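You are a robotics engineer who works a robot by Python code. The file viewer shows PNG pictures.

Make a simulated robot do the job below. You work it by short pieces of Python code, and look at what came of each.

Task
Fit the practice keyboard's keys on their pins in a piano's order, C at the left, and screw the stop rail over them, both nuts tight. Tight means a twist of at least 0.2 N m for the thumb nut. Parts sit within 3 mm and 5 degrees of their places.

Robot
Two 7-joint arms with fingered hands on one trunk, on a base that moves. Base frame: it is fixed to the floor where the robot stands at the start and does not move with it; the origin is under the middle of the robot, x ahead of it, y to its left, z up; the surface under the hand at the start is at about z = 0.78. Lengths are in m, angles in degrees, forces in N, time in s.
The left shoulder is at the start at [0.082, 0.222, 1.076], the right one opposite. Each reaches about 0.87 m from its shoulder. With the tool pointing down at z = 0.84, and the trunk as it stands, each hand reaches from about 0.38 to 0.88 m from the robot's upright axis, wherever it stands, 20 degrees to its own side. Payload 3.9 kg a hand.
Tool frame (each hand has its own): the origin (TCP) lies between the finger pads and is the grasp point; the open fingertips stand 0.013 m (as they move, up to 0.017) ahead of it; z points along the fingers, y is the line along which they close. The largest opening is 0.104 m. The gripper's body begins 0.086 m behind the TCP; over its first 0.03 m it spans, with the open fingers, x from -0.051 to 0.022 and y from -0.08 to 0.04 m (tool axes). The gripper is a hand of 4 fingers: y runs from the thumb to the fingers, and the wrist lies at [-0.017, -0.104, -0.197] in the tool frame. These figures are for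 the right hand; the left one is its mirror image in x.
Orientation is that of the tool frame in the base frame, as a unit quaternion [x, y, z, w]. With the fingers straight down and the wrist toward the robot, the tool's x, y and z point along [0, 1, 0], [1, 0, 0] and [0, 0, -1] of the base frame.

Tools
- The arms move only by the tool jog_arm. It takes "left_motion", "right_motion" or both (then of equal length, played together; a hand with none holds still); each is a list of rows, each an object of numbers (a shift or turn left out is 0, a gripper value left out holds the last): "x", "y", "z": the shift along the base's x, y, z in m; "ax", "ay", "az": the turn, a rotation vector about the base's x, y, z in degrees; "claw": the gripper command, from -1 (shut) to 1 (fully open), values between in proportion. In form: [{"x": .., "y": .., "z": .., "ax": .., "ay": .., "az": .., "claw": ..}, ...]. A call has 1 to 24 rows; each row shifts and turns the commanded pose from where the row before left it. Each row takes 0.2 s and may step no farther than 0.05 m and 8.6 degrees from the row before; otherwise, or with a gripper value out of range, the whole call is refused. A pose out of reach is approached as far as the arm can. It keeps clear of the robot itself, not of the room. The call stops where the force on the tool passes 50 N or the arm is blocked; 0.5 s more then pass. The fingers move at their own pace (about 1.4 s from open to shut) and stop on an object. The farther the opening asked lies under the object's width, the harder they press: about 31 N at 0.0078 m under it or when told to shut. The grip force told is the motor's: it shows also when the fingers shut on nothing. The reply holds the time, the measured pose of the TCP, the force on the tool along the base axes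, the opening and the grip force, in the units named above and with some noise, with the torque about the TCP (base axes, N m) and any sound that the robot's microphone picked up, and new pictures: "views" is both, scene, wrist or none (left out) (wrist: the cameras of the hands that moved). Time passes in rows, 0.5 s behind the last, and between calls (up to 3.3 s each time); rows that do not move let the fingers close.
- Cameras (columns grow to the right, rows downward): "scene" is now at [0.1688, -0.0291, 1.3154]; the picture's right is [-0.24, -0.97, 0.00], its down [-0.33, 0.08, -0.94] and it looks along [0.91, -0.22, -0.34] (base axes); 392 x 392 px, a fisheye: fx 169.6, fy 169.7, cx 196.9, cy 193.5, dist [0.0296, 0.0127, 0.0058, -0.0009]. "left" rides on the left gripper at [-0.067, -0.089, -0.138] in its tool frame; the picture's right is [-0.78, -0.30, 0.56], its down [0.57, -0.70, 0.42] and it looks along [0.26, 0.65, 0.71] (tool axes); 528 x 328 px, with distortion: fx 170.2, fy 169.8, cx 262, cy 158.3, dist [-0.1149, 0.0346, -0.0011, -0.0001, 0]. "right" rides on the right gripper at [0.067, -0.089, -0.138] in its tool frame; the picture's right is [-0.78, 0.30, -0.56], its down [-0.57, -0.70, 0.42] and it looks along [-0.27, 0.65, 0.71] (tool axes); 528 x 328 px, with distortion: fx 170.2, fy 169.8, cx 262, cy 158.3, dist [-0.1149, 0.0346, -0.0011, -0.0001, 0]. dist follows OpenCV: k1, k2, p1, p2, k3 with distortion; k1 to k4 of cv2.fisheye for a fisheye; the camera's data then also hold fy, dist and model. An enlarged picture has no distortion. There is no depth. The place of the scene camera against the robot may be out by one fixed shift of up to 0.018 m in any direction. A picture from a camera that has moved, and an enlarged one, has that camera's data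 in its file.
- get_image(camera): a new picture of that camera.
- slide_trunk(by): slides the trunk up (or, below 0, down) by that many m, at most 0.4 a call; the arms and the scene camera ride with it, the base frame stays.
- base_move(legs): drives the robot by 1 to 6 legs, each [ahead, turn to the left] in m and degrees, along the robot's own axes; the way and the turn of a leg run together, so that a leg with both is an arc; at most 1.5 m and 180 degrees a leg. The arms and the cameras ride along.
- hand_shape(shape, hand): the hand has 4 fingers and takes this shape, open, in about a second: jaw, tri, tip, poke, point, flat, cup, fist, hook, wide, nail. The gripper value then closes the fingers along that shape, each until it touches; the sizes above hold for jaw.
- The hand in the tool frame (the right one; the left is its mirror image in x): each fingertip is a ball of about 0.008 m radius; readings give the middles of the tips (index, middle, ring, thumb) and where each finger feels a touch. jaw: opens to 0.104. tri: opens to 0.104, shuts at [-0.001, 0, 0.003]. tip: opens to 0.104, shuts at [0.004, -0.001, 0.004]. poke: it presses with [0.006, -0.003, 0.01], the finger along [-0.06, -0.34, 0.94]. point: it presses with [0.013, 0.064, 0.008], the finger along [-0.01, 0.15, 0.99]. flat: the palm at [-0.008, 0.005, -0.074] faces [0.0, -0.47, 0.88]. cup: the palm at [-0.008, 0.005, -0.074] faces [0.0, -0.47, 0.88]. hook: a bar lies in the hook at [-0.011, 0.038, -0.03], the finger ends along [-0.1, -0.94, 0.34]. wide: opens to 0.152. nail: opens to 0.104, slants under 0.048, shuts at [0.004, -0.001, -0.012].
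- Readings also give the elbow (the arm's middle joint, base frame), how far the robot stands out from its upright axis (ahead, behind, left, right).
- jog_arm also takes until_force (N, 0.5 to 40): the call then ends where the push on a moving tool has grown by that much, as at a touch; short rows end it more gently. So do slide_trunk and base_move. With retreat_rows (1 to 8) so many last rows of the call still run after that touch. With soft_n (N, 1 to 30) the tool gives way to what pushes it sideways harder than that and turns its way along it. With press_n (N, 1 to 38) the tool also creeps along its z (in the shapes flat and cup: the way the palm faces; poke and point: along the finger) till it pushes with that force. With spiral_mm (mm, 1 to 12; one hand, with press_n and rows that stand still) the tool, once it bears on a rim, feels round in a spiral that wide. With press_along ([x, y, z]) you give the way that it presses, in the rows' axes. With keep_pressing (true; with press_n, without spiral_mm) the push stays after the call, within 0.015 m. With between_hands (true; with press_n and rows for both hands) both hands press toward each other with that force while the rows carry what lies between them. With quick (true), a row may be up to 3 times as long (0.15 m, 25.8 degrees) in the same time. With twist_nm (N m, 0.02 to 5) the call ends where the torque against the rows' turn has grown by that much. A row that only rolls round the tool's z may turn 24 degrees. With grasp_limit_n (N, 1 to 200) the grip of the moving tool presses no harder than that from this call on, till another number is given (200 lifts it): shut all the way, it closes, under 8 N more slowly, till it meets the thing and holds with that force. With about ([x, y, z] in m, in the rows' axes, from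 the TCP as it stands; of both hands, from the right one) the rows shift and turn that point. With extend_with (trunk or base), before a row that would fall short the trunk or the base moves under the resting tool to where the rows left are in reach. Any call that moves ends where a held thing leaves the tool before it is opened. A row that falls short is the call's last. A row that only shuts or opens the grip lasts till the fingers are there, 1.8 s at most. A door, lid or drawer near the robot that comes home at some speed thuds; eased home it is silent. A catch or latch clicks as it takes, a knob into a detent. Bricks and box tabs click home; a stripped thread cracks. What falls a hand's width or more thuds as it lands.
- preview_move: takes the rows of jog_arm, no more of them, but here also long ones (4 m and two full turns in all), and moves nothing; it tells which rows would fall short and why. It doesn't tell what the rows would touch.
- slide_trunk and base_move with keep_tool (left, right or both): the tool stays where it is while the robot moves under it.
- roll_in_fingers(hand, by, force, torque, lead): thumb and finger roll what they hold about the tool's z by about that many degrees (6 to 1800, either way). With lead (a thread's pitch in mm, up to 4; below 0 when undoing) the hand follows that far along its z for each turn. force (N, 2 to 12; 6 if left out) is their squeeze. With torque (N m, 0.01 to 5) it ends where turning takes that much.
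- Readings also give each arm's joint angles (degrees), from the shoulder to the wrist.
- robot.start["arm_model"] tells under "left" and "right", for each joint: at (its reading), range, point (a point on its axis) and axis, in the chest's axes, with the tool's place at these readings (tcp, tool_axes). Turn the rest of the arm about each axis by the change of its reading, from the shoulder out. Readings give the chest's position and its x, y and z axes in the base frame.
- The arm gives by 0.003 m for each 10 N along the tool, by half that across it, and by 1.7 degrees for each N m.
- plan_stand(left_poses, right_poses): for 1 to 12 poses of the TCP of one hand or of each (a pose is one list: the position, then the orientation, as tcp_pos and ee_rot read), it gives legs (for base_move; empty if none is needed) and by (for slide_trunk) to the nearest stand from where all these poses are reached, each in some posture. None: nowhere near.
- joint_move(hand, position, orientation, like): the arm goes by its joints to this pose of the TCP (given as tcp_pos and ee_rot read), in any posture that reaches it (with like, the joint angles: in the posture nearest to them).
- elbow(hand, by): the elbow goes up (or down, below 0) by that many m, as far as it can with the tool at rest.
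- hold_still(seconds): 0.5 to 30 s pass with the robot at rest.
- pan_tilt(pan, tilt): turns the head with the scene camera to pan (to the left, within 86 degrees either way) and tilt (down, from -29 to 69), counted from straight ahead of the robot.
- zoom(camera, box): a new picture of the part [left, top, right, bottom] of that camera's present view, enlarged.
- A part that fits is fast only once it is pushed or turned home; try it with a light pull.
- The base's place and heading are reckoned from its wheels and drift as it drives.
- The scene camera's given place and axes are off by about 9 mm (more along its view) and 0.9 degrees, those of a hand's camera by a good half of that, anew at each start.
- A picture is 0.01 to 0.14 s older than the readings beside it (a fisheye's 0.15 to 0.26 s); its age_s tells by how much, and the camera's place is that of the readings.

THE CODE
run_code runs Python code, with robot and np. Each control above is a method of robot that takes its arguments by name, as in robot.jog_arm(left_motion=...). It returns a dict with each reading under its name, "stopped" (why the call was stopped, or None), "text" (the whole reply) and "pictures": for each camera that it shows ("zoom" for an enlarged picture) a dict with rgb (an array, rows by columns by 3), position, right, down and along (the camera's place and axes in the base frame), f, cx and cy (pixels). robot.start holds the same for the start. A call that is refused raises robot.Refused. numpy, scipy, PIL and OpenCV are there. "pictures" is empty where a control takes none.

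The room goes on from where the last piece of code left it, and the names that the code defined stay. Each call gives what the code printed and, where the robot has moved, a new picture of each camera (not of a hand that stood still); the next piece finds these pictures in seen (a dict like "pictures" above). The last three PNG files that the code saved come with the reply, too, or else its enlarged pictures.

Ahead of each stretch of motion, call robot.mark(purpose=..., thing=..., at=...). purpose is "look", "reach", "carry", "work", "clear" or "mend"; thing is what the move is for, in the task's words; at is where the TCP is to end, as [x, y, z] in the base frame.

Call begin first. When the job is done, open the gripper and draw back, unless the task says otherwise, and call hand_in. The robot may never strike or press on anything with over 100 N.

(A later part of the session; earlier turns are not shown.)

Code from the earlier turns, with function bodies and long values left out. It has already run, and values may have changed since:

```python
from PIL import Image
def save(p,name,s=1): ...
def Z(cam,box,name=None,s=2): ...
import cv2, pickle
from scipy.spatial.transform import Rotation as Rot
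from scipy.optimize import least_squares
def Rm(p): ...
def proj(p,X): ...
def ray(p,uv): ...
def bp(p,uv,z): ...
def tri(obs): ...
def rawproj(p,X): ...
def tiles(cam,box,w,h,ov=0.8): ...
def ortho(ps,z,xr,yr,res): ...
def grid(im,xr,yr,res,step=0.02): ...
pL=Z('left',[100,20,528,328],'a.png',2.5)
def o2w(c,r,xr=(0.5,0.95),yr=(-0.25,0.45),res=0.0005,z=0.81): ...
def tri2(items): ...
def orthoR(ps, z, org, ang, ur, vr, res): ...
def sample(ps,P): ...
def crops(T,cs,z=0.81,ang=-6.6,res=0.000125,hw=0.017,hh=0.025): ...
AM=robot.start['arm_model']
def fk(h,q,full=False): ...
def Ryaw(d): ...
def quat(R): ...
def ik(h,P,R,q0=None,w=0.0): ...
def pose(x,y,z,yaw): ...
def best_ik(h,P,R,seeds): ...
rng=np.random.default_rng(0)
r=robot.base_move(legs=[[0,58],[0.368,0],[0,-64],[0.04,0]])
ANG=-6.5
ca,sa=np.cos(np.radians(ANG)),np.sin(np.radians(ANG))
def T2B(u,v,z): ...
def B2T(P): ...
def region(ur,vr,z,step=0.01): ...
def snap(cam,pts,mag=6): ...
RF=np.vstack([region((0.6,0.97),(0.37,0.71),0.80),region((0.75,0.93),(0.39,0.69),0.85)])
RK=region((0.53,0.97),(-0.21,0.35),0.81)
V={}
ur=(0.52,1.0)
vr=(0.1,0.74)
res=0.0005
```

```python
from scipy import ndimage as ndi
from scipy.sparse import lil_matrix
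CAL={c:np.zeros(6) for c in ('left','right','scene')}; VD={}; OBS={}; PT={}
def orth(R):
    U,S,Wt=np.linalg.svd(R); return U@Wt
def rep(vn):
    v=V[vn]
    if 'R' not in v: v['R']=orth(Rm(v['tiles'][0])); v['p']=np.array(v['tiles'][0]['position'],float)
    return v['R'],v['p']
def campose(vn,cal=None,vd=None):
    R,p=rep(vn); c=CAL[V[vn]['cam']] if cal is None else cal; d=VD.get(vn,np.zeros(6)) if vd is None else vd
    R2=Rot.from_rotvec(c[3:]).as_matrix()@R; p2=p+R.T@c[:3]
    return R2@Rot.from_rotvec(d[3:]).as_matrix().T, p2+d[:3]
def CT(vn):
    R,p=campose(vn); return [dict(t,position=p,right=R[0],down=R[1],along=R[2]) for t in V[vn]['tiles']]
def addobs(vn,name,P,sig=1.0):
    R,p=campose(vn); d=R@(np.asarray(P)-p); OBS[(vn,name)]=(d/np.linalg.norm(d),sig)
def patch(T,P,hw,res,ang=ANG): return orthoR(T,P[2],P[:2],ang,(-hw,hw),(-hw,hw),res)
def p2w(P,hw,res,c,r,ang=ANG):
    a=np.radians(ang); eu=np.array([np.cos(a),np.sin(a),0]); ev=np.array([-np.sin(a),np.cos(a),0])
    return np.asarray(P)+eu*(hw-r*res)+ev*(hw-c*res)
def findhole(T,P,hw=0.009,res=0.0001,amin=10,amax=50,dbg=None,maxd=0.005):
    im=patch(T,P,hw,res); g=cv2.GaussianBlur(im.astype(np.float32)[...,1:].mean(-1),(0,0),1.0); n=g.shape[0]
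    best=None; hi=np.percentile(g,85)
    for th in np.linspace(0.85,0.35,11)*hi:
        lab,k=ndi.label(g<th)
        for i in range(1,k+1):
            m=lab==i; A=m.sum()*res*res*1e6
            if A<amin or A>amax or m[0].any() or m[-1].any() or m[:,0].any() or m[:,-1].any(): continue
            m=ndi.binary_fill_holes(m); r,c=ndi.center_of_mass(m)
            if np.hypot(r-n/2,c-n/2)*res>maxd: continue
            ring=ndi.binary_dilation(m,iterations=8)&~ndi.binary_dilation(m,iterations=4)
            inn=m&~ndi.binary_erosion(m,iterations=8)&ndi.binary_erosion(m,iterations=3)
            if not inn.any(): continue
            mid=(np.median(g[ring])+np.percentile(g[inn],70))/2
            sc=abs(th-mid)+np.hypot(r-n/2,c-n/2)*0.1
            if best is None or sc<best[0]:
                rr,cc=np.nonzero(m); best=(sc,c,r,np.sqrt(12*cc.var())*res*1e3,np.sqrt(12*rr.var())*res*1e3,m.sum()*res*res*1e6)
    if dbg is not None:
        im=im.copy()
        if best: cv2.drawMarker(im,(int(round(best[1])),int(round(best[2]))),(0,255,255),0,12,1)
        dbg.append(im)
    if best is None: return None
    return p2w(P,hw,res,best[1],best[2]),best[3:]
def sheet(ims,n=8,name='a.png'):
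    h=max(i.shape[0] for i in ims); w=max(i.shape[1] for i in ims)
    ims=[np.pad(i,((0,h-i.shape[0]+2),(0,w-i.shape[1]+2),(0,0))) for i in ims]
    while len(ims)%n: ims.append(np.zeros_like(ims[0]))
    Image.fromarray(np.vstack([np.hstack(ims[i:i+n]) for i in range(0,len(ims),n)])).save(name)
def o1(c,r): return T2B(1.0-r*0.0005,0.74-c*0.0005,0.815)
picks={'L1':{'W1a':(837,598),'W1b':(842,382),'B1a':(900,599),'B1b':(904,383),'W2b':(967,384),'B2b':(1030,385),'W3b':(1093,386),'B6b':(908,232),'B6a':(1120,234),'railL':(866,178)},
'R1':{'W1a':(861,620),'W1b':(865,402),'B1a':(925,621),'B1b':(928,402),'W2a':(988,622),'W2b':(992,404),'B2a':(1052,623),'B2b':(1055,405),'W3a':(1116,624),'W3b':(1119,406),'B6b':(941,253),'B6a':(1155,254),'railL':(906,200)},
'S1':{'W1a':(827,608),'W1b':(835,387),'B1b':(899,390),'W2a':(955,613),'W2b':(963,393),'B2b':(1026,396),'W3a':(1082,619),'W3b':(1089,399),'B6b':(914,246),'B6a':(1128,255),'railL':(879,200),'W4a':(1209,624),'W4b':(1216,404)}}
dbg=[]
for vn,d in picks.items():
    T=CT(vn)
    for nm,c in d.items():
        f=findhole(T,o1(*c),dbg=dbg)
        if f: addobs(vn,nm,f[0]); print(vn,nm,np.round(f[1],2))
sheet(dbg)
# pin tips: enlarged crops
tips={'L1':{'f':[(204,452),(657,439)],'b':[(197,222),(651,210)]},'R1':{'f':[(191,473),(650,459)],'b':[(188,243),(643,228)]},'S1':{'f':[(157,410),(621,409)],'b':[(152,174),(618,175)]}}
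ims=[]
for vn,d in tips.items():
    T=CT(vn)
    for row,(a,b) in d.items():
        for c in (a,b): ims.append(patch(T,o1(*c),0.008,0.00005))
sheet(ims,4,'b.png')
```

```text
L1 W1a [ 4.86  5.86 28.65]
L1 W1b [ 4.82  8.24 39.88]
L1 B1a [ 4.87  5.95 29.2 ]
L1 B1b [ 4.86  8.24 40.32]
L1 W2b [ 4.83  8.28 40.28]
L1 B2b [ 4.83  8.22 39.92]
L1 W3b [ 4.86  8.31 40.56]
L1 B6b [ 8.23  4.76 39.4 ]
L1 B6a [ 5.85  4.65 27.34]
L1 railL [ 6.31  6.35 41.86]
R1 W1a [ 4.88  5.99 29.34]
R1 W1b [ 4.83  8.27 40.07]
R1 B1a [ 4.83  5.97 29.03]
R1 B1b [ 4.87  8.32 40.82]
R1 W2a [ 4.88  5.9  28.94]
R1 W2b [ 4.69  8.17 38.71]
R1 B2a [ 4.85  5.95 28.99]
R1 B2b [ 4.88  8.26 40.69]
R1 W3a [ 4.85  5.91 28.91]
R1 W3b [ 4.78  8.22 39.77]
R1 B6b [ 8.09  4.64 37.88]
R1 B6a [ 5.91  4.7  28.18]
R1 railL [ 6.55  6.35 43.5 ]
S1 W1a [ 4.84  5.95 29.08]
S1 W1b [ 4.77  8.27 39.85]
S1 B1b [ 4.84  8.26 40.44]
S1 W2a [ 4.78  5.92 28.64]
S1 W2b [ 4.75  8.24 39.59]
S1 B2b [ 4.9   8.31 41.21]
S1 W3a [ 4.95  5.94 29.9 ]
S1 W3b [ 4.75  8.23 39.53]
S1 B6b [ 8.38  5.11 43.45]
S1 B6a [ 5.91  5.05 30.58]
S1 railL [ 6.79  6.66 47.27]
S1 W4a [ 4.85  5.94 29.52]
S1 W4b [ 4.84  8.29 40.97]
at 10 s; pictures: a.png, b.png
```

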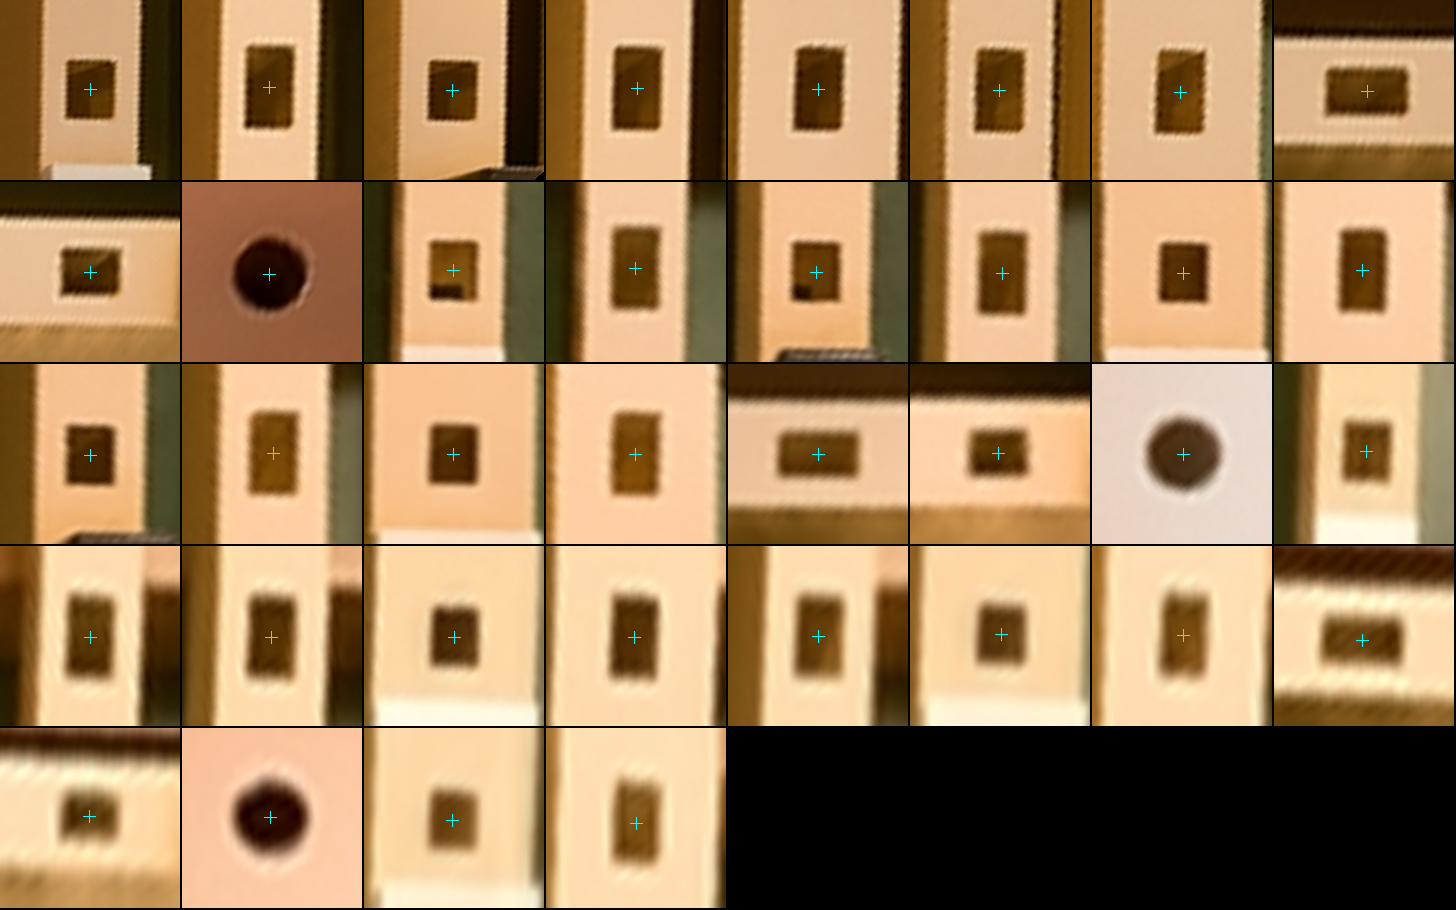

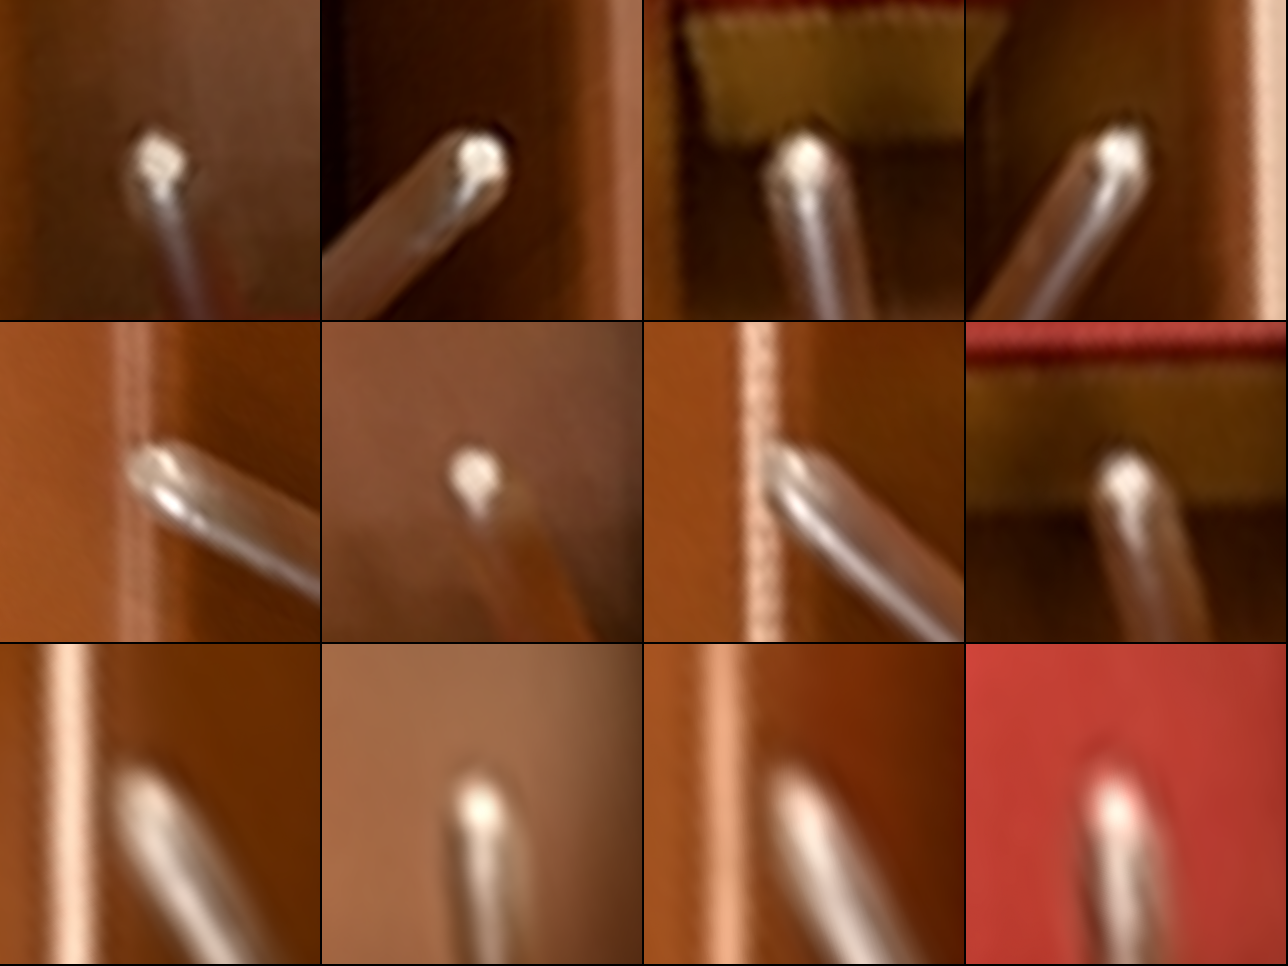

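```python
NOTES=['C','C#','D','D#','E','F','F#','G','G#','A','A#','B','c','c#','d','d#','e']
KPOS=np.array([0,.5,1,1.5,2,3,3.5,4,4.5,5,5.5,6,7,7.5,8,8.5,9])-4.5
KOFF=np.array([-1,0,0,0,1,-1,0,0,0,0,0,1,-1,0,0,0,1])
# frame: x,y of front row middle, heading(rad), pitch, off, row distance, z front, z back
FR=np.r_[T2B(0.765,0.525,0)[:2],np.radians(-4.5),0.0235,0.003,0.109,0.84,0.84]
def pin(i,row,F=None):
    F=FR if F is None else F
    eu=np.array([np.cos(F[2]),np.sin(F[2]),0]); ev=np.array([-eu[1],eu[0],0])
    return np.array([F[0],F[1],F[6+row]])-ev*(KPOS[i]*F[3]+KOFF[i]*F[4])+eu*F[5]*row
def findtip(T,P,hw=0.004,res=0.0001,maxd=0.002,dbg=None):
    im=patch(T,P,hw,res); g=cv2.GaussianBlur(im[...,2].astype(np.float32),(0,0),6); n=g.shape[0]
    rr,cc=np.mgrid[:n,:n]; g2=np.where(np.hypot(rr-n/2,cc-n/2)*res<maxd,g,0)
    r,c=np.unravel_index(np.argmax(g2),g.shape); ok=np.hypot(r-n/2,c-n/2)*res<maxd-2*res and g[r,c]>150 and g[r,c]-np.median(g)>50
    if dbg is not None:
        im=cv2.resize(im,None,fx=1,fy=1); cv2.drawMarker(im,(int(c),int(r)),(0,0,255) if ok else (255,0,0),0,8,1); dbg.append(im)
    return p2w(P,hw,res,c,r) if ok else None
dbg=[]
fr=(KPOS*23.5+KOFF*3); fr=(fr-fr[0])/(fr[-1]-fr[0])
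for vn,d in tips.items():
    T=CT(vn)
    for ri,row in enumerate('fb'):
        a,b=o1(*d[row][0]),o1(*d[row][1])
        for i in range(17):
            P=findtip(T,a+(b-a)*fr[i],dbg=dbg)
            if P is not None and not (vn=='R1' and i==0): addobs(vn,('pin',i,ri),P,2.0)
sheet(dbg,17)
def ba(views=None,sp=0.0003,sr=0.03,verbose=True,fixcal=False,extra=None):
    global FR
    obs=[(k,v) for k,v in OBS.items() if views is None or k[0] in views]
    vs=sorted({k[0] for k,_ in obs}); 
    cnt={}
    for k,_ in obs:
        if not isinstance(k[1],tuple): cnt[k[1]]=cnt.get(k[1],0)+1
    names=[n for n,c in cnt.items() if c>=2]
    obs=[(k,v) for k,v in obs if isinstance(k[1],tuple) or k[1] in names]
    for n in names:
        if n not in PT:
            PT[n]=tri2([(campose(k[0])[1],campose(k[0])[1]+campose(k[0])[0].T@v[0]) for k,v in obs if k[1]==n])[0]
    cams=['left','right','scene']; nv=len(vs)
    x0=np.r_[np.concatenate([CAL[c] for c in cams]),FR,np.concatenate([VD.get(v,np.zeros(6)) for v in vs]),np.concatenate([PT[n] for n in names])]
    vi=np.array([vs.index(k[0]) for k,_ in obs]); pi=np.array([names.index(k[1]) if not isinstance(k[1],tuple) else len(names)+k[1][1]*2+k[1][2] for k,_ in obs])
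    D=np.array([v[0] for _,v in obs]); S=np.array([v[1] for _,v in obs])
    e1=np.cross(D,[0.01,1,0.02]); e1/=np.linalg.norm(e1,axis=1)[:,None]; e2=np.cross(D,e1)
    import re
    rack=[i for i,n in enumerate(names) if re.fullmatch(r'(W\d+|B[1-5])[ab]',n)]
    pairs=[(i,names.index(n[:-1]+'b')) for i,n in enumerate(names) if re.fullmatch(r'[WB]\d+a',n) and n[:-1]+'b' in names]
    csig=np.r_[[0.004]*3,[np.radians(.4)]*3,[0.004]*3,[np.radians(.4)]*3,[0.012]*3,[np.radians(.7)]*3]
    vsig=np.concatenate([np.r_[[sp*V[v].get('loose',1)]*3,[np.radians(sr)*V[v].get('loose',1)]*3] for v in vs])
    def f(x):
        F=x[18:26]; vd=x[26:26+6*nv].reshape(-1,6); P=x[26+6*nv:].reshape(-1,3)
        eu=np.array([np.cos(F[2]),np.sin(F[2]),0]); ev=np.array([-eu[1],eu[0],0])
        b=np.array([F[0],F[1],0])-np.outer(KPOS*F[3]+KOFF*F[4],ev)
        pins=np.stack([b+[0,0,F[6]],b+eu*F[5]+[0,0,F[7]]],1).reshape(-1,3)
        A=np.vstack([P,pins]); Rs=[];ps=[]
        for j,v in enumerate(vs):
            ci=cams.index(V[v]['cam']); R,p=campose(v,x[6*ci:6*ci+6],vd[j]); Rs.append(R);ps.append(p)
        Rs=np.array(Rs);ps=np.array(ps)
        c=np.einsum('nij,nj->ni',Rs[vi],A[pi]-ps[vi]); dist=np.linalg.norm(c,axis=1)
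        sg=S*np.hypot(0.00006,dist*0.0003)
        r=np.stack([(c*e1).sum(1),(c*e2).sum(1)],1)
        f.r=r
        ex=[]
        if len(rack)>2: ex+=list((P[rack,2]-P[rack,2].mean())/0.0002)
        if len(pairs)>1:
            dd=np.array([np.linalg.norm(P[a]-P[b]) for a,b in pairs]); ex+=list((dd-dd.mean())/0.0001)
        return np.r_[(r/sg[:,None]).ravel(),x[:18]/csig,vd.ravel()/vsig,ex]
    s=least_squares(f,x0,x_scale=0.001,loss='soft_l1',f_scale=2.0,max_nfev=40)
    x=s.x; f(x)
    for i,c in enumerate(cams): CAL[c]=x[6*i:6*i+6].copy()
    FR=x[18:26].copy()
    for j,v in enumerate(vs): VD[v]=x[26+6*j:32+6*j].copy()
    for j,n in enumerate(names): PT[n]=x[26+6*nv+3*j:29+6*nv+3*j].copy()
    if verbose:
        sd=np.sqrt(np.diag(np.linalg.pinv(s.jac.T@s.jac)))
        for i,c in enumerate(cams): print(c,'mm',np.round(CAL[c][:3]*1e3,2),'deg',np.round(np.degrees(CAL[c][3:]),3),'sd',np.round(sd[6*i:6*i+3]*1e3,2),np.round(np.degrees(sd[6*i+3:6*i+6]),2))
        print('FR',FR,'head',np.degrees(FR[2]),'sd mm',np.round(sd[18:26]*1e3,2))
        for j,v in enumerate(vs): print(v,'n',(vi==j).sum(),'rms mm %.3f'%(1e3*np.sqrt((f.r[vi==j]**2).mean())),np.round(VD[v][:3]*1e3,2),np.round(np.degrees(VD[v][3:]),3))
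        if pairs: print('hole dist',np.mean([np.linalg.norm(PT[names[a]]-PT[names[b]]) for a,b in pairs]),'rack z',np.mean([PT[names[i]][2] for i in rack]))
        bad=[(obs[i][0],np.round(f.r[i]*1e3,2)) for i in np.argsort(-np.linalg.norm(f.r,axis=1)/S)[:4]]; print('worst',bad)
ba()
for n in PT: print(n,B2T(PT[n]))
```

```text
left mm [-1.04 -0.34 -4.81] deg [ 0.051 -0.144 -0.176] sd [3.58 3.13 3.49] [0.2  0.17 0.21]
right mm [-2.68 -1.22  3.83] deg [-0.523 -0.369 -0.452] sd [3.52 3.16 3.5 ] [0.21 0.17 0.21]
scene mm [ 9.69  7.66 -2.7 ] deg [0.47  0.009 0.817] sd [3.46 4.99 5.3 ] [0.13 0.2  0.23]
FR [ 0.8238  0.4349 -0.0869  0.0239  0.0031  0.1119  0.8285  0.8284] head -4.976651769552804 sd mm [5.22 3.17 5.02 0.5  0.09 2.37 8.93 8.95]
L1 n 44 rms mm 0.064 [-0.01 -0.    0.02] [ 0.     0.001 -0.001]
R1 n 40 rms mm 0.132 [ 0.01  0.01 -0.02] [ 0.    -0.004 -0.001]
S1 n 42 rms mm 0.100 [-0.   -0.01 -0.  ] [-0.001  0.     0.001]
hole dist 0.11176777612217167 rack z 0.8051917514788366
worst [(('R1', ('pin', 1, 1)), array([-0.45,  0.6 ])), (('R1', ('pin', 3, 1)), array([-0.38,  0.43])), (('S1', ('pin', 0, 0)), array([-0.42,  0.31])), (('S1', 'B6a'), array([-0.09, -0.2 ]))]
W1a [0.6994 0.312  0.8052]
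W1b [0.8112 0.3095 0.8052]
B1a [0.6987 0.2795 0.8052]
B1b [0.8105 0.277  0.8052]
W2b [0.8097 0.2447 0.8052]
B2b [0.809  0.2123 0.8052]
W3b [0.8083 0.1799 0.8052]
B6b [0.8931 0.2688 0.7971]
B6a [0.8924 0.1571 0.7966]
railL [0.9276 0.2857 0.7888]
W2a [0.6979 0.2472 0.8052]
W3a [0.6966 0.1823 0.8052]
at 10 s; pictures: a.png
```

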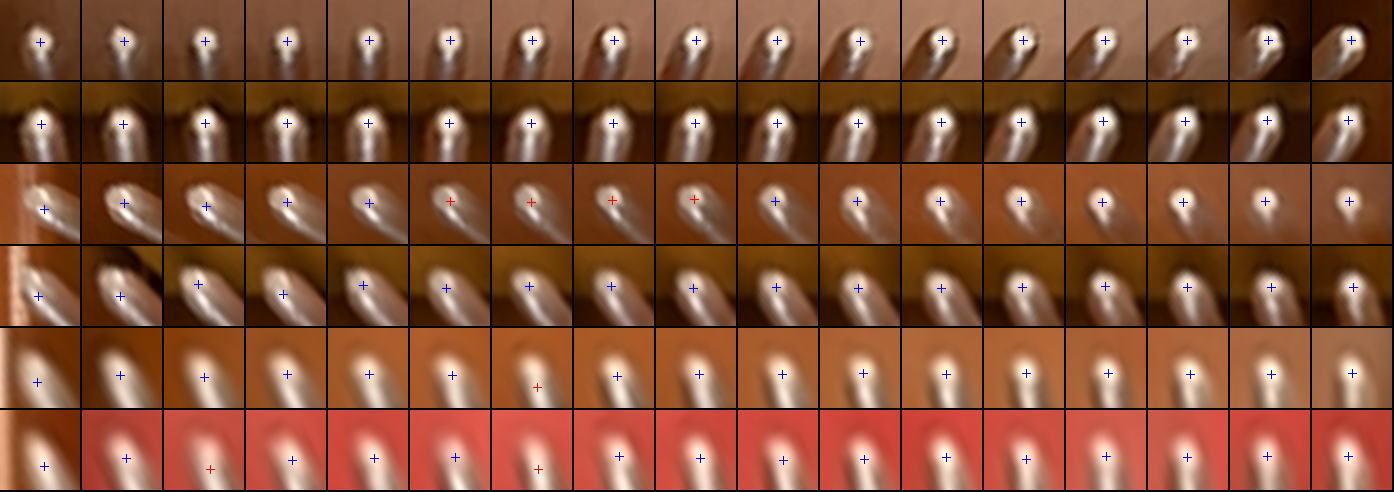

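```python
from scipy.spatial.transform import Slerp
ST={}
def upd(r):
    ST.update({k:v for k,v in r.items() if k not in('pictures','text')}); return r
upd(r)
def cur(h): return np.array(ST[h+'_tcp_pos'],float),Rot.from_quat(ST[h+'_ee_rot']).as_matrix()
def yawof(R): return np.degrees(np.arctan2(R[1,1],R[0,1]))
def G2C(g): return float(np.clip(g/0.052-1,-1,1))
def dense(P0,R0_,wps,rnd=0.03):
    Ps=[np.asarray(P0,float)]+[np.asarray(w[0],float) for w in wps]; Rs=[R0_]
    for w in wps: Rs.append(Rs[-1] if w[1] is None else w[1])
    X=[]
    rv=np.zeros(3); RV=[rv]
    for a,b in zip(Rs[:-1],Rs[1:]): rv=rv+Rot.from_matrix(b@a.T).as_rotvec(); RV.append(rv)
    N=[np.r_[p,r*0.33] for p,r in zip(Ps,RV)]
    out=[N[0]]
    for i in range(1,len(N)-1):
        a,b,c=N[i-1],N[i],N[i+1]; la,lc=np.linalg.norm(a-b),np.linalg.norm(c-b)
        rr=wps[i-1][2] if len(wps[i-1])>2 else rnd
        s=b+(a-b)*min(0.5,rr/max(la,1e-9)); e=b+(c-b)*min(0.5,rr/max(lc,1e-9))
        for t in np.linspace(0,1,12): out.append((1-t)**2*s+2*t*(1-t)*b+t*t*e)
    out.append(N[-1]); out=np.array(out); d=np.diff(out,axis=0)
    L=np.r_[0,np.cumsum(np.maximum(np.linalg.norm(d[:,:3],axis=1),np.linalg.norm(d[:,3:],axis=1))+1e-9)]
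    return out,L,Rs[-1]
def prof(n):
    w=np.ones(n)
    if n>=3: w[0]=0.55;w[-1]=0.45
    if n>=6: w[0]=0.4;w[1]=0.8;w[-2]=0.7;w[-1]=0.3
    return np.r_[0,np.cumsum(w)/w.sum()]
def nrows(L,step):
    n=1
    while np.diff(prof(n)).max()*L>step: n+=1
    return n
def mkrows(h,wps,gap=None,n=None,step=0.045,start=None,gapfrom=0):
    P0,R0_=cur(h) if start is None else start
    out,L,Rend=dense(P0,R0_,wps)
    if n is None: n=nrows(L[-1],step)
    s=prof(n)*L[-1]; X=np.stack([np.interp(s,L,out[:,k]) for k in range(6)],1)
    Rs=[Rot.from_rotvec(x[3:]/0.33).as_matrix()@R0_ for x in X]
    err=Rot.from_matrix(Rend@Rs[-1].T).as_rotvec()
    Rs=[Rot.from_rotvec(err*t).as_matrix()@R for R,t in zip(Rs,prof(n))]
    rows=[]
    for i in range(n):
        d=X[i+1,:3]-X[i,:3]; a=np.degrees(Rot.from_matrix(Rs[i+1]@Rs[i].T).as_rotvec())
        row=dict(x=d[0],y=d[1],z=d[2],ax=a[0],ay=a[1],az=a[2]); row={k:round(float(v),6) for k,v in row.items()}
        if gap is not None and i>=gapfrom: row['claw']=G2C(gap)
        rows.append(row)
    return rows
def show(r,hs=('left','right')):
    if r.get('stopped'): print('STOPPED',r['stopped'])
    for h in hs:
        P,R=cur(h); print(h,'uvz',B2T(P),'yaw %.2f'%yawof(R),'tilt',np.round(np.degrees(R[:2,2]),2),'F',ST[h+'_ft_force'],'T',ST[h+'_ft_torque'],'gap',ST[h+'_finger_gap'],'grip',ST[h+'_gripper_force'],'q',ST[h+'_joint angles'])
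    ex=[l for l in r['text'].split('\n') if not l.startswith(('left_tcp','left_ee','left_ft','left_finger_gap','left_gripper','left_shape','left_fingertips','left_joint','left_elbow','right_tcp','right_ee','right_ft','right_finger_gap','right_gripper','right_shape','right_fingertips','right_joint','right_elbow','trunk tr','robot x','stands','chest','head pan'))]
    print(' | '.join(ex))
def go(h,wps,gap=None,n=None,step=0.045,quiet=False,gapfrom=0,**kw):
    r=upd(robot.jog_arm(**{h+'_motion':mkrows(h,wps,gap,n,step,gapfrom=gapfrom)},**kw))
    if not quiet or r.get('stopped'): show(r,(h,))
    return r
def go2(wl,wr,gl=None,gr=None,step=0.045,preview=False,**kw):
    n=max(len(mkrows('left',wl,step=step)),len(mkrows('right',wr,step=step)))
    a=dict(left_motion=mkrows('left',wl,gl,n),right_motion=mkrows('right',wr,gr,n))
    if preview: print(n,robot.preview_move(**a)['text']); return
    r=upd(robot.jog_arm(**a,**kw)); show(r); return r
go2([(T2B(0.732,0.279,0.92),Ryaw(-97.8))],[(T2B(0.72,-0.12,0.99),Ryaw(83.5))],preview=True)
for tgt in [(0.735,0.07,0.80),(0.80,0.63,0.83)]:
    print(robot.preview_move(left_motion=mkrows('left',[(T2B(0.732,0.279,0.92),Ryaw(-97.8)),(T2B(*tgt),None)],n=24))['text'])
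```

```text
14 right hand would fall short: row 6, 7, 8, 9, 10, 11, 12, 13, 14 (row 6: joint 7 at its end (1 is at the shoulder); short by 0.031 m and 7.0 degrees; another posture of the arm reaches the last pose; with extend_with the robot looks for a place from which the rows are in reach)
left fingertips at the last pose, as now bent (base frame): [[0.74, 0.138, 0.917], [0.763, 0.134, 0.916], [0.787, 0.13, 0.92], [0.768, 0.254, 0.919]]
right fingertips at the last pose, as now bent (base frame): [[0.698, -0.14, 0.986], [0.721, -0.142, 0.985], [0.745, -0.145, 0.989], [0.696, -0.26, 0.988]]
left hand would fall short: row 18, 19, 20, 21, 22, 23, 24 (row 18: the arm would meet the other arm; short by 0.026 m and 0.0 degrees; another posture of the arm reaches the last pose; with extend_with the robot looks for a place from which the rows are in reach)
left fingertips at the last pose, as now bent (base frame): [[0.72, -0.07, 0.797], [0.743, -0.075, 0.796], [0.766, -0.078, 0.8], [0.748, 0.046, 0.8]]
every row is in reach
left fingertips at the last pose, as now bent (base frame): [[0.848, 0.479, 0.827], [0.87, 0.475, 0.826], [0.894, 0.471, 0.83], [0.876, 0.595, 0.829]]
at 10 s; pictures: scene
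```

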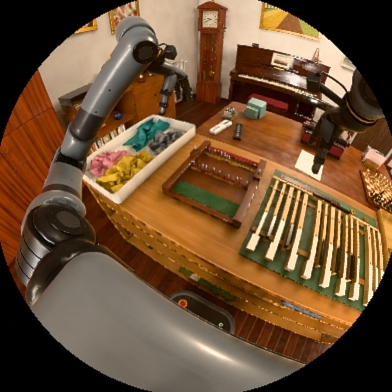

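```python
def toChest(P,R):
    C=np.array(ST['chest axes']); c=np.array(ST['chest position']); return C@(np.asarray(P)-c),C@R
def sols(h,P,R,n=40):
    Pc,Rc=toChest(P,R); lo,hi=np.array(AM[h]['range']).T; out=[]
    for k in range(n):
        q,e=ik(h,Pc,Rc,rng.uniform(lo+5,hi-5))
        if e<0.5: out.append(np.r_[q,fk(h,q,True)[2][3]*100,np.min(np.minimum(q-lo,hi-q))])
    out=np.array(out)
    return out[np.lexsort((out[:,2],out[:,5]>0))] if len(out) else out
for nm,P,R in [('wait',T2B(0.72,-0.12,0.99),Ryaw(83.5)),('G',T2B(0.80,0.54,0.84),Ryaw(85)),('B7',T2B(0.89,-0.1,0.80),Ryaw(-6.5))]:
    print(nm); print(np.round(sols('right',P,R,30)).astype(int))
print('left'); print(np.round(sols('left',T2B(0.732,0.279,0.92),Ryaw(-97.8),30)).astype(int))
```

```text
wait
[[  50   79  -20   73  119 -109  -73   21  -48    1    6]
 [  47   75  -13   73  114 -112  -72   22  -48   -1    3]
 [  47   75  -13   73  114 -112  -72   22  -48   -1    3]
 [  47   75  -13   73  114 -112  -72   22  -48   -1    3]
 [ 116   32  136   52 -108 -112 -134   34  -28   15    3]
 [ 116   32  136   52 -108 -112 -134   34  -28   15    3]
 [ 116   32  136   52 -108 -112 -134   34  -28   15    3]
 [ 119   36  144   52 -116 -108 -133   33  -28   17    3]
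 [ 117   85 -144   60  -14   92   65   21  -45   14    3]
 [ 116   85 -142   59  -15   92   66   21  -45   14    5]
 [  83   89  -91   56  -36   98   75   21  -47    8   17]
 [  73   87  -75   55  -42  100   78   21  -48    6   15]
 [  51   75  -26   51  -69  112   85   23  -47    0    3]
 [  51   75  -26   51  -69  112   85   23  -47    0    3]
 [  51   75  -26   51  -69  112   85   23  -47    0    3]
 [ -63  143   22   49    2   96   60   22  -42   13    3]
 [ -63  143   22   49    2   96   60   22  -42   13    3]
 [ -63  143   22   49    2   96   60   22  -42   13    3]
 [ 117   30  127   74   68  112   22   34  -26   16    3]
 [ 119   32  131   74   64  109   24   34  -27   17    6]
 [ 121   35  134   73   61  107   25   33  -28   18    8]]
G
[[ 108  -12 -142   17 -161  -61  -66   33   -5    3    3]
 [ 108  -12 -142   17 -161  -61  -66   33   -5    3    3]
 [ 108  -12 -142   17 -161  -61  -66   33   -5    3    3]
 [  92    3  -75   41  115  -58  -44   36  -12    1   26]
 [  88    3  -67   42  105  -61  -42   36  -12   -1   26]
 [  86    2  -62   43   99  -63  -42   36  -12   -2   25]
 [  82    0  -53   43   88  -67  -41   36  -12   -3   23]
 [  82   -1  -52   43   88  -67  -41   36  -12   -3   22]
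 [  81   -1  -50   42   85  -68  -41   36  -12   -4   22]
 [  76  -14  -19   38   53  -78  -47   33   -8   -6    9]
 [  99    0 -131   26    6   56  104   36  -11    1   16]
 [  95   -1 -118   21   -9   59  107   36  -10    0   19]
 [  93   -1 -111   18  -18   60  108   36  -10   -1   16]
 [  93   -2 -109   18  -20   61  109   36  -10   -1   16]
 [  88   -6  -68    9  -63   67  110   35   -8   -2    7]
 [  86   -8  -39    7  -93   69  109   34   -8   -2    5]]
B7
[[  98   70 -130   80  101  -18   29   29  -42    9   17]
 [  43   66  -42   78   63  -52   21   24  -46   -7   63]
 [  41   64  -38   78   61  -54   20   24  -45   -8   61]
 [  34   41   -7   75   40  -70    5   25  -39  -16   45]
 [  35   34    2   73   32  -74    0   27  -36  -17   41]
 [  36   32    4   73   29  -74   -2   27  -35  -18   41]
 [  42   18   23   70   12  -79  -15   30  -29  -18   36]
 [  97   68 -141   64  -18   19  150   29  -42    9    6]
 [  87   72 -120   60  -43   25  164   28  -44    6    8]
 [  81   73 -110   59  -53   29  168   27  -44    5    4]
 [  80   73 -107   59  -55   29  169   27  -44    4    3]
 [  80   73 -107   59  -55   29  169   27  -44    4    3]
 [  37   51   -7   57 -126   63  169   25  -42  -12    3]
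 [  38   26   32   63 -161   76  152   28  -34  -18    3]
 [  58    2   75   72  161   77  126   33  -22  -14    3]
 [  70   -1   94   75  148   73  115   35  -19  -10   16]
 [  92    3  126   78  127   59   99   38  -18    0   21]]
left
[[  88   49  -73   99  114  -56  -28   35   34    6   45]
 [  83   48  -67   99  110  -60  -27   35   34    4   45]
 [  82   47  -66   99  108  -61  -26   35   34    3   45]
 [  63   34  -42   99   88  -80  -23   35   31   -7   35]
 [  54   20  -28   98   73  -95  -26   34   26  -13   20]
 [  53   18  -26   98   72  -96  -26   33   26  -14   19]
 [  49   -3  -11   96   50 -112  -35   31   17  -17    3]
 [ 114   46 -120   86  -14   43  106   34   30   15   27]
 [  87   47  -80   79  -55   58  128   36   33    4   44]
 [  50   -1    1   79 -136  110  124   32   18  -17    5]]
at 10 s; pictures: none, as the robot has not moved
```

```python
def bestB(h,P,R,dz=0):
    Pc,Rc=toChest(P,R); Pc=Pc-[0,0,dz]; lo,hi=np.array(AM[h]['range']).T
    def f(q):
        T,Rt=fk(h,q)
        return np.r_[(T-Pc)*1000,np.degrees(Rot.from_matrix(Rt@Rc.T).as_rotvec())*3,0.1*((q-(lo+hi)/2)/((hi-lo)/2))**4]
    s=least_squares(f,np.array([60,50,-40,75,90,-70,-30.]),bounds=(lo,hi),max_nfev=300)
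    return np.round(s.x).astype(int),round(float(np.linalg.norm(s.fun[:6])),1),int(np.min(np.minimum(s.x-lo,hi-s.x)))
for dz in (0,0.06,0.12):
    print('dz',dz)
    for nm,h,P,y in [('wait','right',(0.72,-0.12,0.99),83.5),('W10 up','right',(0.71,-0.185,0.90),83),('W10','right',(0.71,-0.185,0.80),83),('mid','right',(0.75,0.2,0.91),84),('G up','right',(0.80,0.54,0.89),85),('G','right',(0.80,0.54,0.82),85),('B7','right',(0.89,-0.11,0.795),-6.5),('nut2','right',(0.915,-0.14,0.795),-20),('studR','right',(0.84,0.395,0.85),20),('W5','left',(0.72,0.06,0.80),-97.5),('B6','left',(0.892,0.19,0.795),-6.8),('C','left',(0.79,0.635,0.82),-95),('rail','left',(0.925,0.16,0.785),-7),('railput','left',(0.84,0.53,0.85),-5)]:
        print(' ',nm,*bestB(h,T2B(*P),Ryaw(y),dz))
```

```text
dz 0
  wait [ 72  89 -58  72 135 -99 -81] 0.0 15
  W10 up [ 58  85 -53  62 131 -98 -94] 0.0 16
  W10 [ 44  77 -43  60 123 -93 -99] 0.0 22
  mid [ 60  62 -44 102 110 -76 -42] 0.0 39
  G up [ 90   4 -61  45 101 -66 -39] 0.0 27
  G [ 85   1 -64  40 100 -61 -44] 0.0 23
  B7 [ 43  65 -42  77  65 -51  20] 0.0 63
  nut2 [ 47  60 -43  66  56 -54  30] 0.0 61
  studR [ 77  34 -74  90  54 -60  53] 0.0 54
  W5 [ 83   4 -73  63  94 -52 -23] 0.0 27
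  B6 [ 84   6 -85  52  52 -62  75] 0.0 28
  C [ 52  65 -44  77 114 -81 -72] 0.0 33
  rail [  92  -13 -114   21   89  -46   66] 12.0 10
  railput [ 57  65 -60 108  49 -66  62] 0.0 36
dz 0.06
  wait [ 57  87 -47  75 131 -95 -83] 0.0 20
  W10 up [ 49  81 -46  61 126 -95 -97] 0.0 20
  W10 [  41   71  -41   54  118  -91 -104] 0.0 24
  mid [ 55  60 -47 102 106 -71 -45] 0.0 42
  G up [ 86   1 -63  42 100 -62 -43] 0.0 24
  G [ 83 -11 -53  21  91 -61 -56] 0.2 11
  B7 [ 40  60 -43  71  61 -46  18] 0.0 69
  nut2 [ 45  55 -45  60  53 -47  30] 0.0 57
  studR [ 70  30 -75  86  47 -57  53] 0.0 53
  W5 [ 79   0 -76  56  94 -47 -28] 0.0 22
  B6 [ 79   0 -89  42  51 -55  75] 0.0 22
  C [ 48  60 -43  73 110 -79 -76] 0.0 36
  rail [  87  -14 -123   21   89  -39   73] 21.7 8
  railput [ 50  61 -60 104  41 -63  63] 0.0 39
dz 0.12
  wait [ 46  83 -40  76 126 -91 -85] 0.0 23
  W10 up [  43   75  -42   58  121  -92 -101] 0.0 22
  W10 [  41   62  -40   42  112  -90 -110] 0.0 25
  mid [ 50  57 -48  99 101 -68 -48] 0.0 44
  G up [ 83  -6 -62  29  99 -60 -51] 0.0 16
  G [ 77 -12 -56  21  91 -54 -58] 10.0 10
  B7 [ 37  52 -41  63  57 -42  14] 0.0 60
  nut2 [ 44  47 -45  49  51 -41  26] 0.0 47
  studR [ 62  25 -72  80  39 -54  50] 0.0 47
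  W5 [ 75  -8 -78  43  96 -45 -38] 0.0 15
  B6 [  82  -15 -126   21   89  -39   74] 2.0 8
  C [ 44  54 -42  67 105 -77 -81] 0.0 38
  rail [  81  -16 -136   21   89  -31   82] 36.2 7
  railput [ 43  55 -59  98  33 -59  62] 0.0 45
at 10 s; pictures: none, as the robot has not moved
```

```python
qa=np.array(ST['right_joint angles']); qb=np.array([72,89,-58,72,135,-99,-81.])
C=np.array(ST['chest axes']); c=np.array(ST['chest position'])
for t in np.linspace(0,1,11):
    T,Rt,pts=fk('right',qa+(qb-qa)*t,True); print(round(t,1),'tcp',B2T(C.T@T+c),'wrist',B2T(C.T@pts[5]+c),'z',np.round(C.T@Rt[:,2],2))
```

```text
0.0 tcp [0.693  0.2689 1.0742] wrist [0.5885 0.2518 1.2706] z [ 0. -0. -1.]
0.1 tcp [0.6561 0.3393 1.1051] wrist [0.6063 0.2225 1.2887] z [-0.2   0.45 -0.87]
0.2 tcp [0.6457 0.3803 1.1988] wrist [0.6311 0.1858 1.3073] z [-0.32  0.83 -0.46]
0.3 tcp [0.6896 0.362  1.3208] wrist [0.6612 0.1406 1.3215] z [-0.23  0.96  0.12]
0.4 tcp [0.7829 0.2724 1.414 ] wrist [0.6931 0.0874 1.3272] z [0.07 0.77 0.63]
0.5 tcp [0.8889 0.1298 1.4302] wrist [0.7221 0.0283 1.322 ] z [0.46 0.31 0.83]
0.6 tcp [ 0.9611 -0.0216  1.3575] wrist [ 0.7443 -0.033   1.3055] z [ 0.74 -0.22  0.63]
0.7 tcp [ 0.9696 -0.1329  1.2261] wrist [ 0.7568 -0.0922  1.2798] z [ 0.8  -0.59  0.13]
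0.8 tcp [ 0.9151 -0.1762  1.092 ] wrist [ 0.7589 -0.1453  1.2484] z [ 0.63 -0.63 -0.45]
0.9 tcp [ 0.8222 -0.1595  1.0063] wrist [ 0.7517 -0.1893  1.216 ] z [ 0.32 -0.39 -0.86]
1.0 tcp [ 0.721  -0.1191  0.9905] wrist [ 0.7376 -0.2234  1.1872] z [-0. -0. -1.]
at 10 s; pictures: none, as the robot has not moved
```

```python
Pw=T2B(0.72,-0.12,0.99)
robot.mark(purpose='reach',thing='keys at the right of the rack',at=list(Pw))
try:
    r=upd(robot.joint_move(hand='right',position=list(Pw),orientation=list(quat(Ryaw(83.5))),like=[72,89,-58,72,135,-99,-81])); show(r)
except robot.Refused as e: print('refused',e)
```

```text
left uvz [0.7009 0.655  1.0804] yaw -6.32 tilt [0. 0.] F [-1.1, -0.5, -0.2] T [0.04, 0.03, -0.02] gap 0.1036 grip 0.1 q [35.3, 68.0, 7.4, 123.6, 70.3, -107.1, 38.2]
right uvz [ 0.7196 -0.1214  0.9903] yaw 83.46 tilt [-0.22  0.13] F [0.2, 0.2, 0.1] T [0.0, 0.0, 0.01] gap 0.1037 grip 0.1 q [70.6, 88.9, -55.6, 71.7, 134.6, -100.0, -80.9]
clock: 15.9
at 16 s; pictures: scene, right
```

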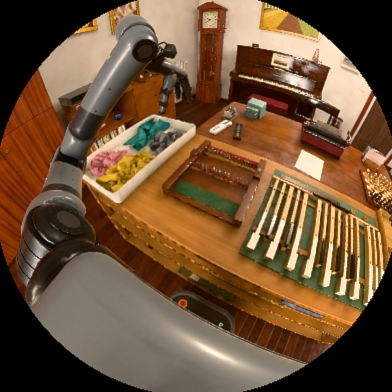

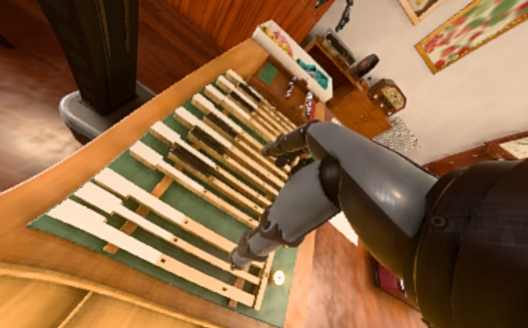

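```python
robot.mark(purpose='look',thing='keys and pins',at=list(cur('left')[0]))
r=upd(robot.pan_tilt(pan=3,tilt=48))
V['S1']['loose']=30
V['S2']=snap('scene',np.vstack([RF,RK])); V['R2']=snap('right',np.vstack([RF,RK]))
robot.mark(purpose='reach',thing='first key',at=list(T2B(0.733,0.279,0.90)))
r=upd(robot.hand_shape(shape='tri',hand='left')); print(r['left_fingertips'])
r=go('left',[(T2B(0.74,0.52,0.97),Ryaw(-62))],gap=0.05)
print(r['left_fingertips'])
V['L2']=snap('left',np.vstack([RF,RK]))
ur=(0.52,1.0);vr=(-0.23,0.72);res=0.0006
for n,k in zip('abc',['L2','R2','S2']):
    Image.fromarray(grid(orthoR(CT(k),0.81,(0,0),ANG,ur,vr,res),ur,vr,res,0.05)).save(n+'.png')
```

```text
[[-0.0115, 0.0584, 0.0027], [0.0109, 0.0598, 0.0044], [0.0294, -0.0064, -0.0493], [-0.001, -0.0606, 0.0008]]
left uvz [0.74   0.5207 0.9706] yaw -61.76 tilt [-0.17  0.19] F [0.5, -0.9, 0.7] T [-0.02, 0.04, -0.01] gap 0.0492 grip 0.0 q [39.0, 57.6, -11.8, 116.2, 84.4, -87.7, -5.7]
clock: 20.3 | left joints allow a turn about the tool's z of: [160.0, -170.0]
[[-0.0105, 0.033, 0.0046], [0.0108, 0.0317, 0.0032], [0.0303, -0.0069, -0.0547], [-0.0004, -0.0329, 0.0033]]
at 20 s; pictures: scene, left, a.png, b.png, c.png
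```

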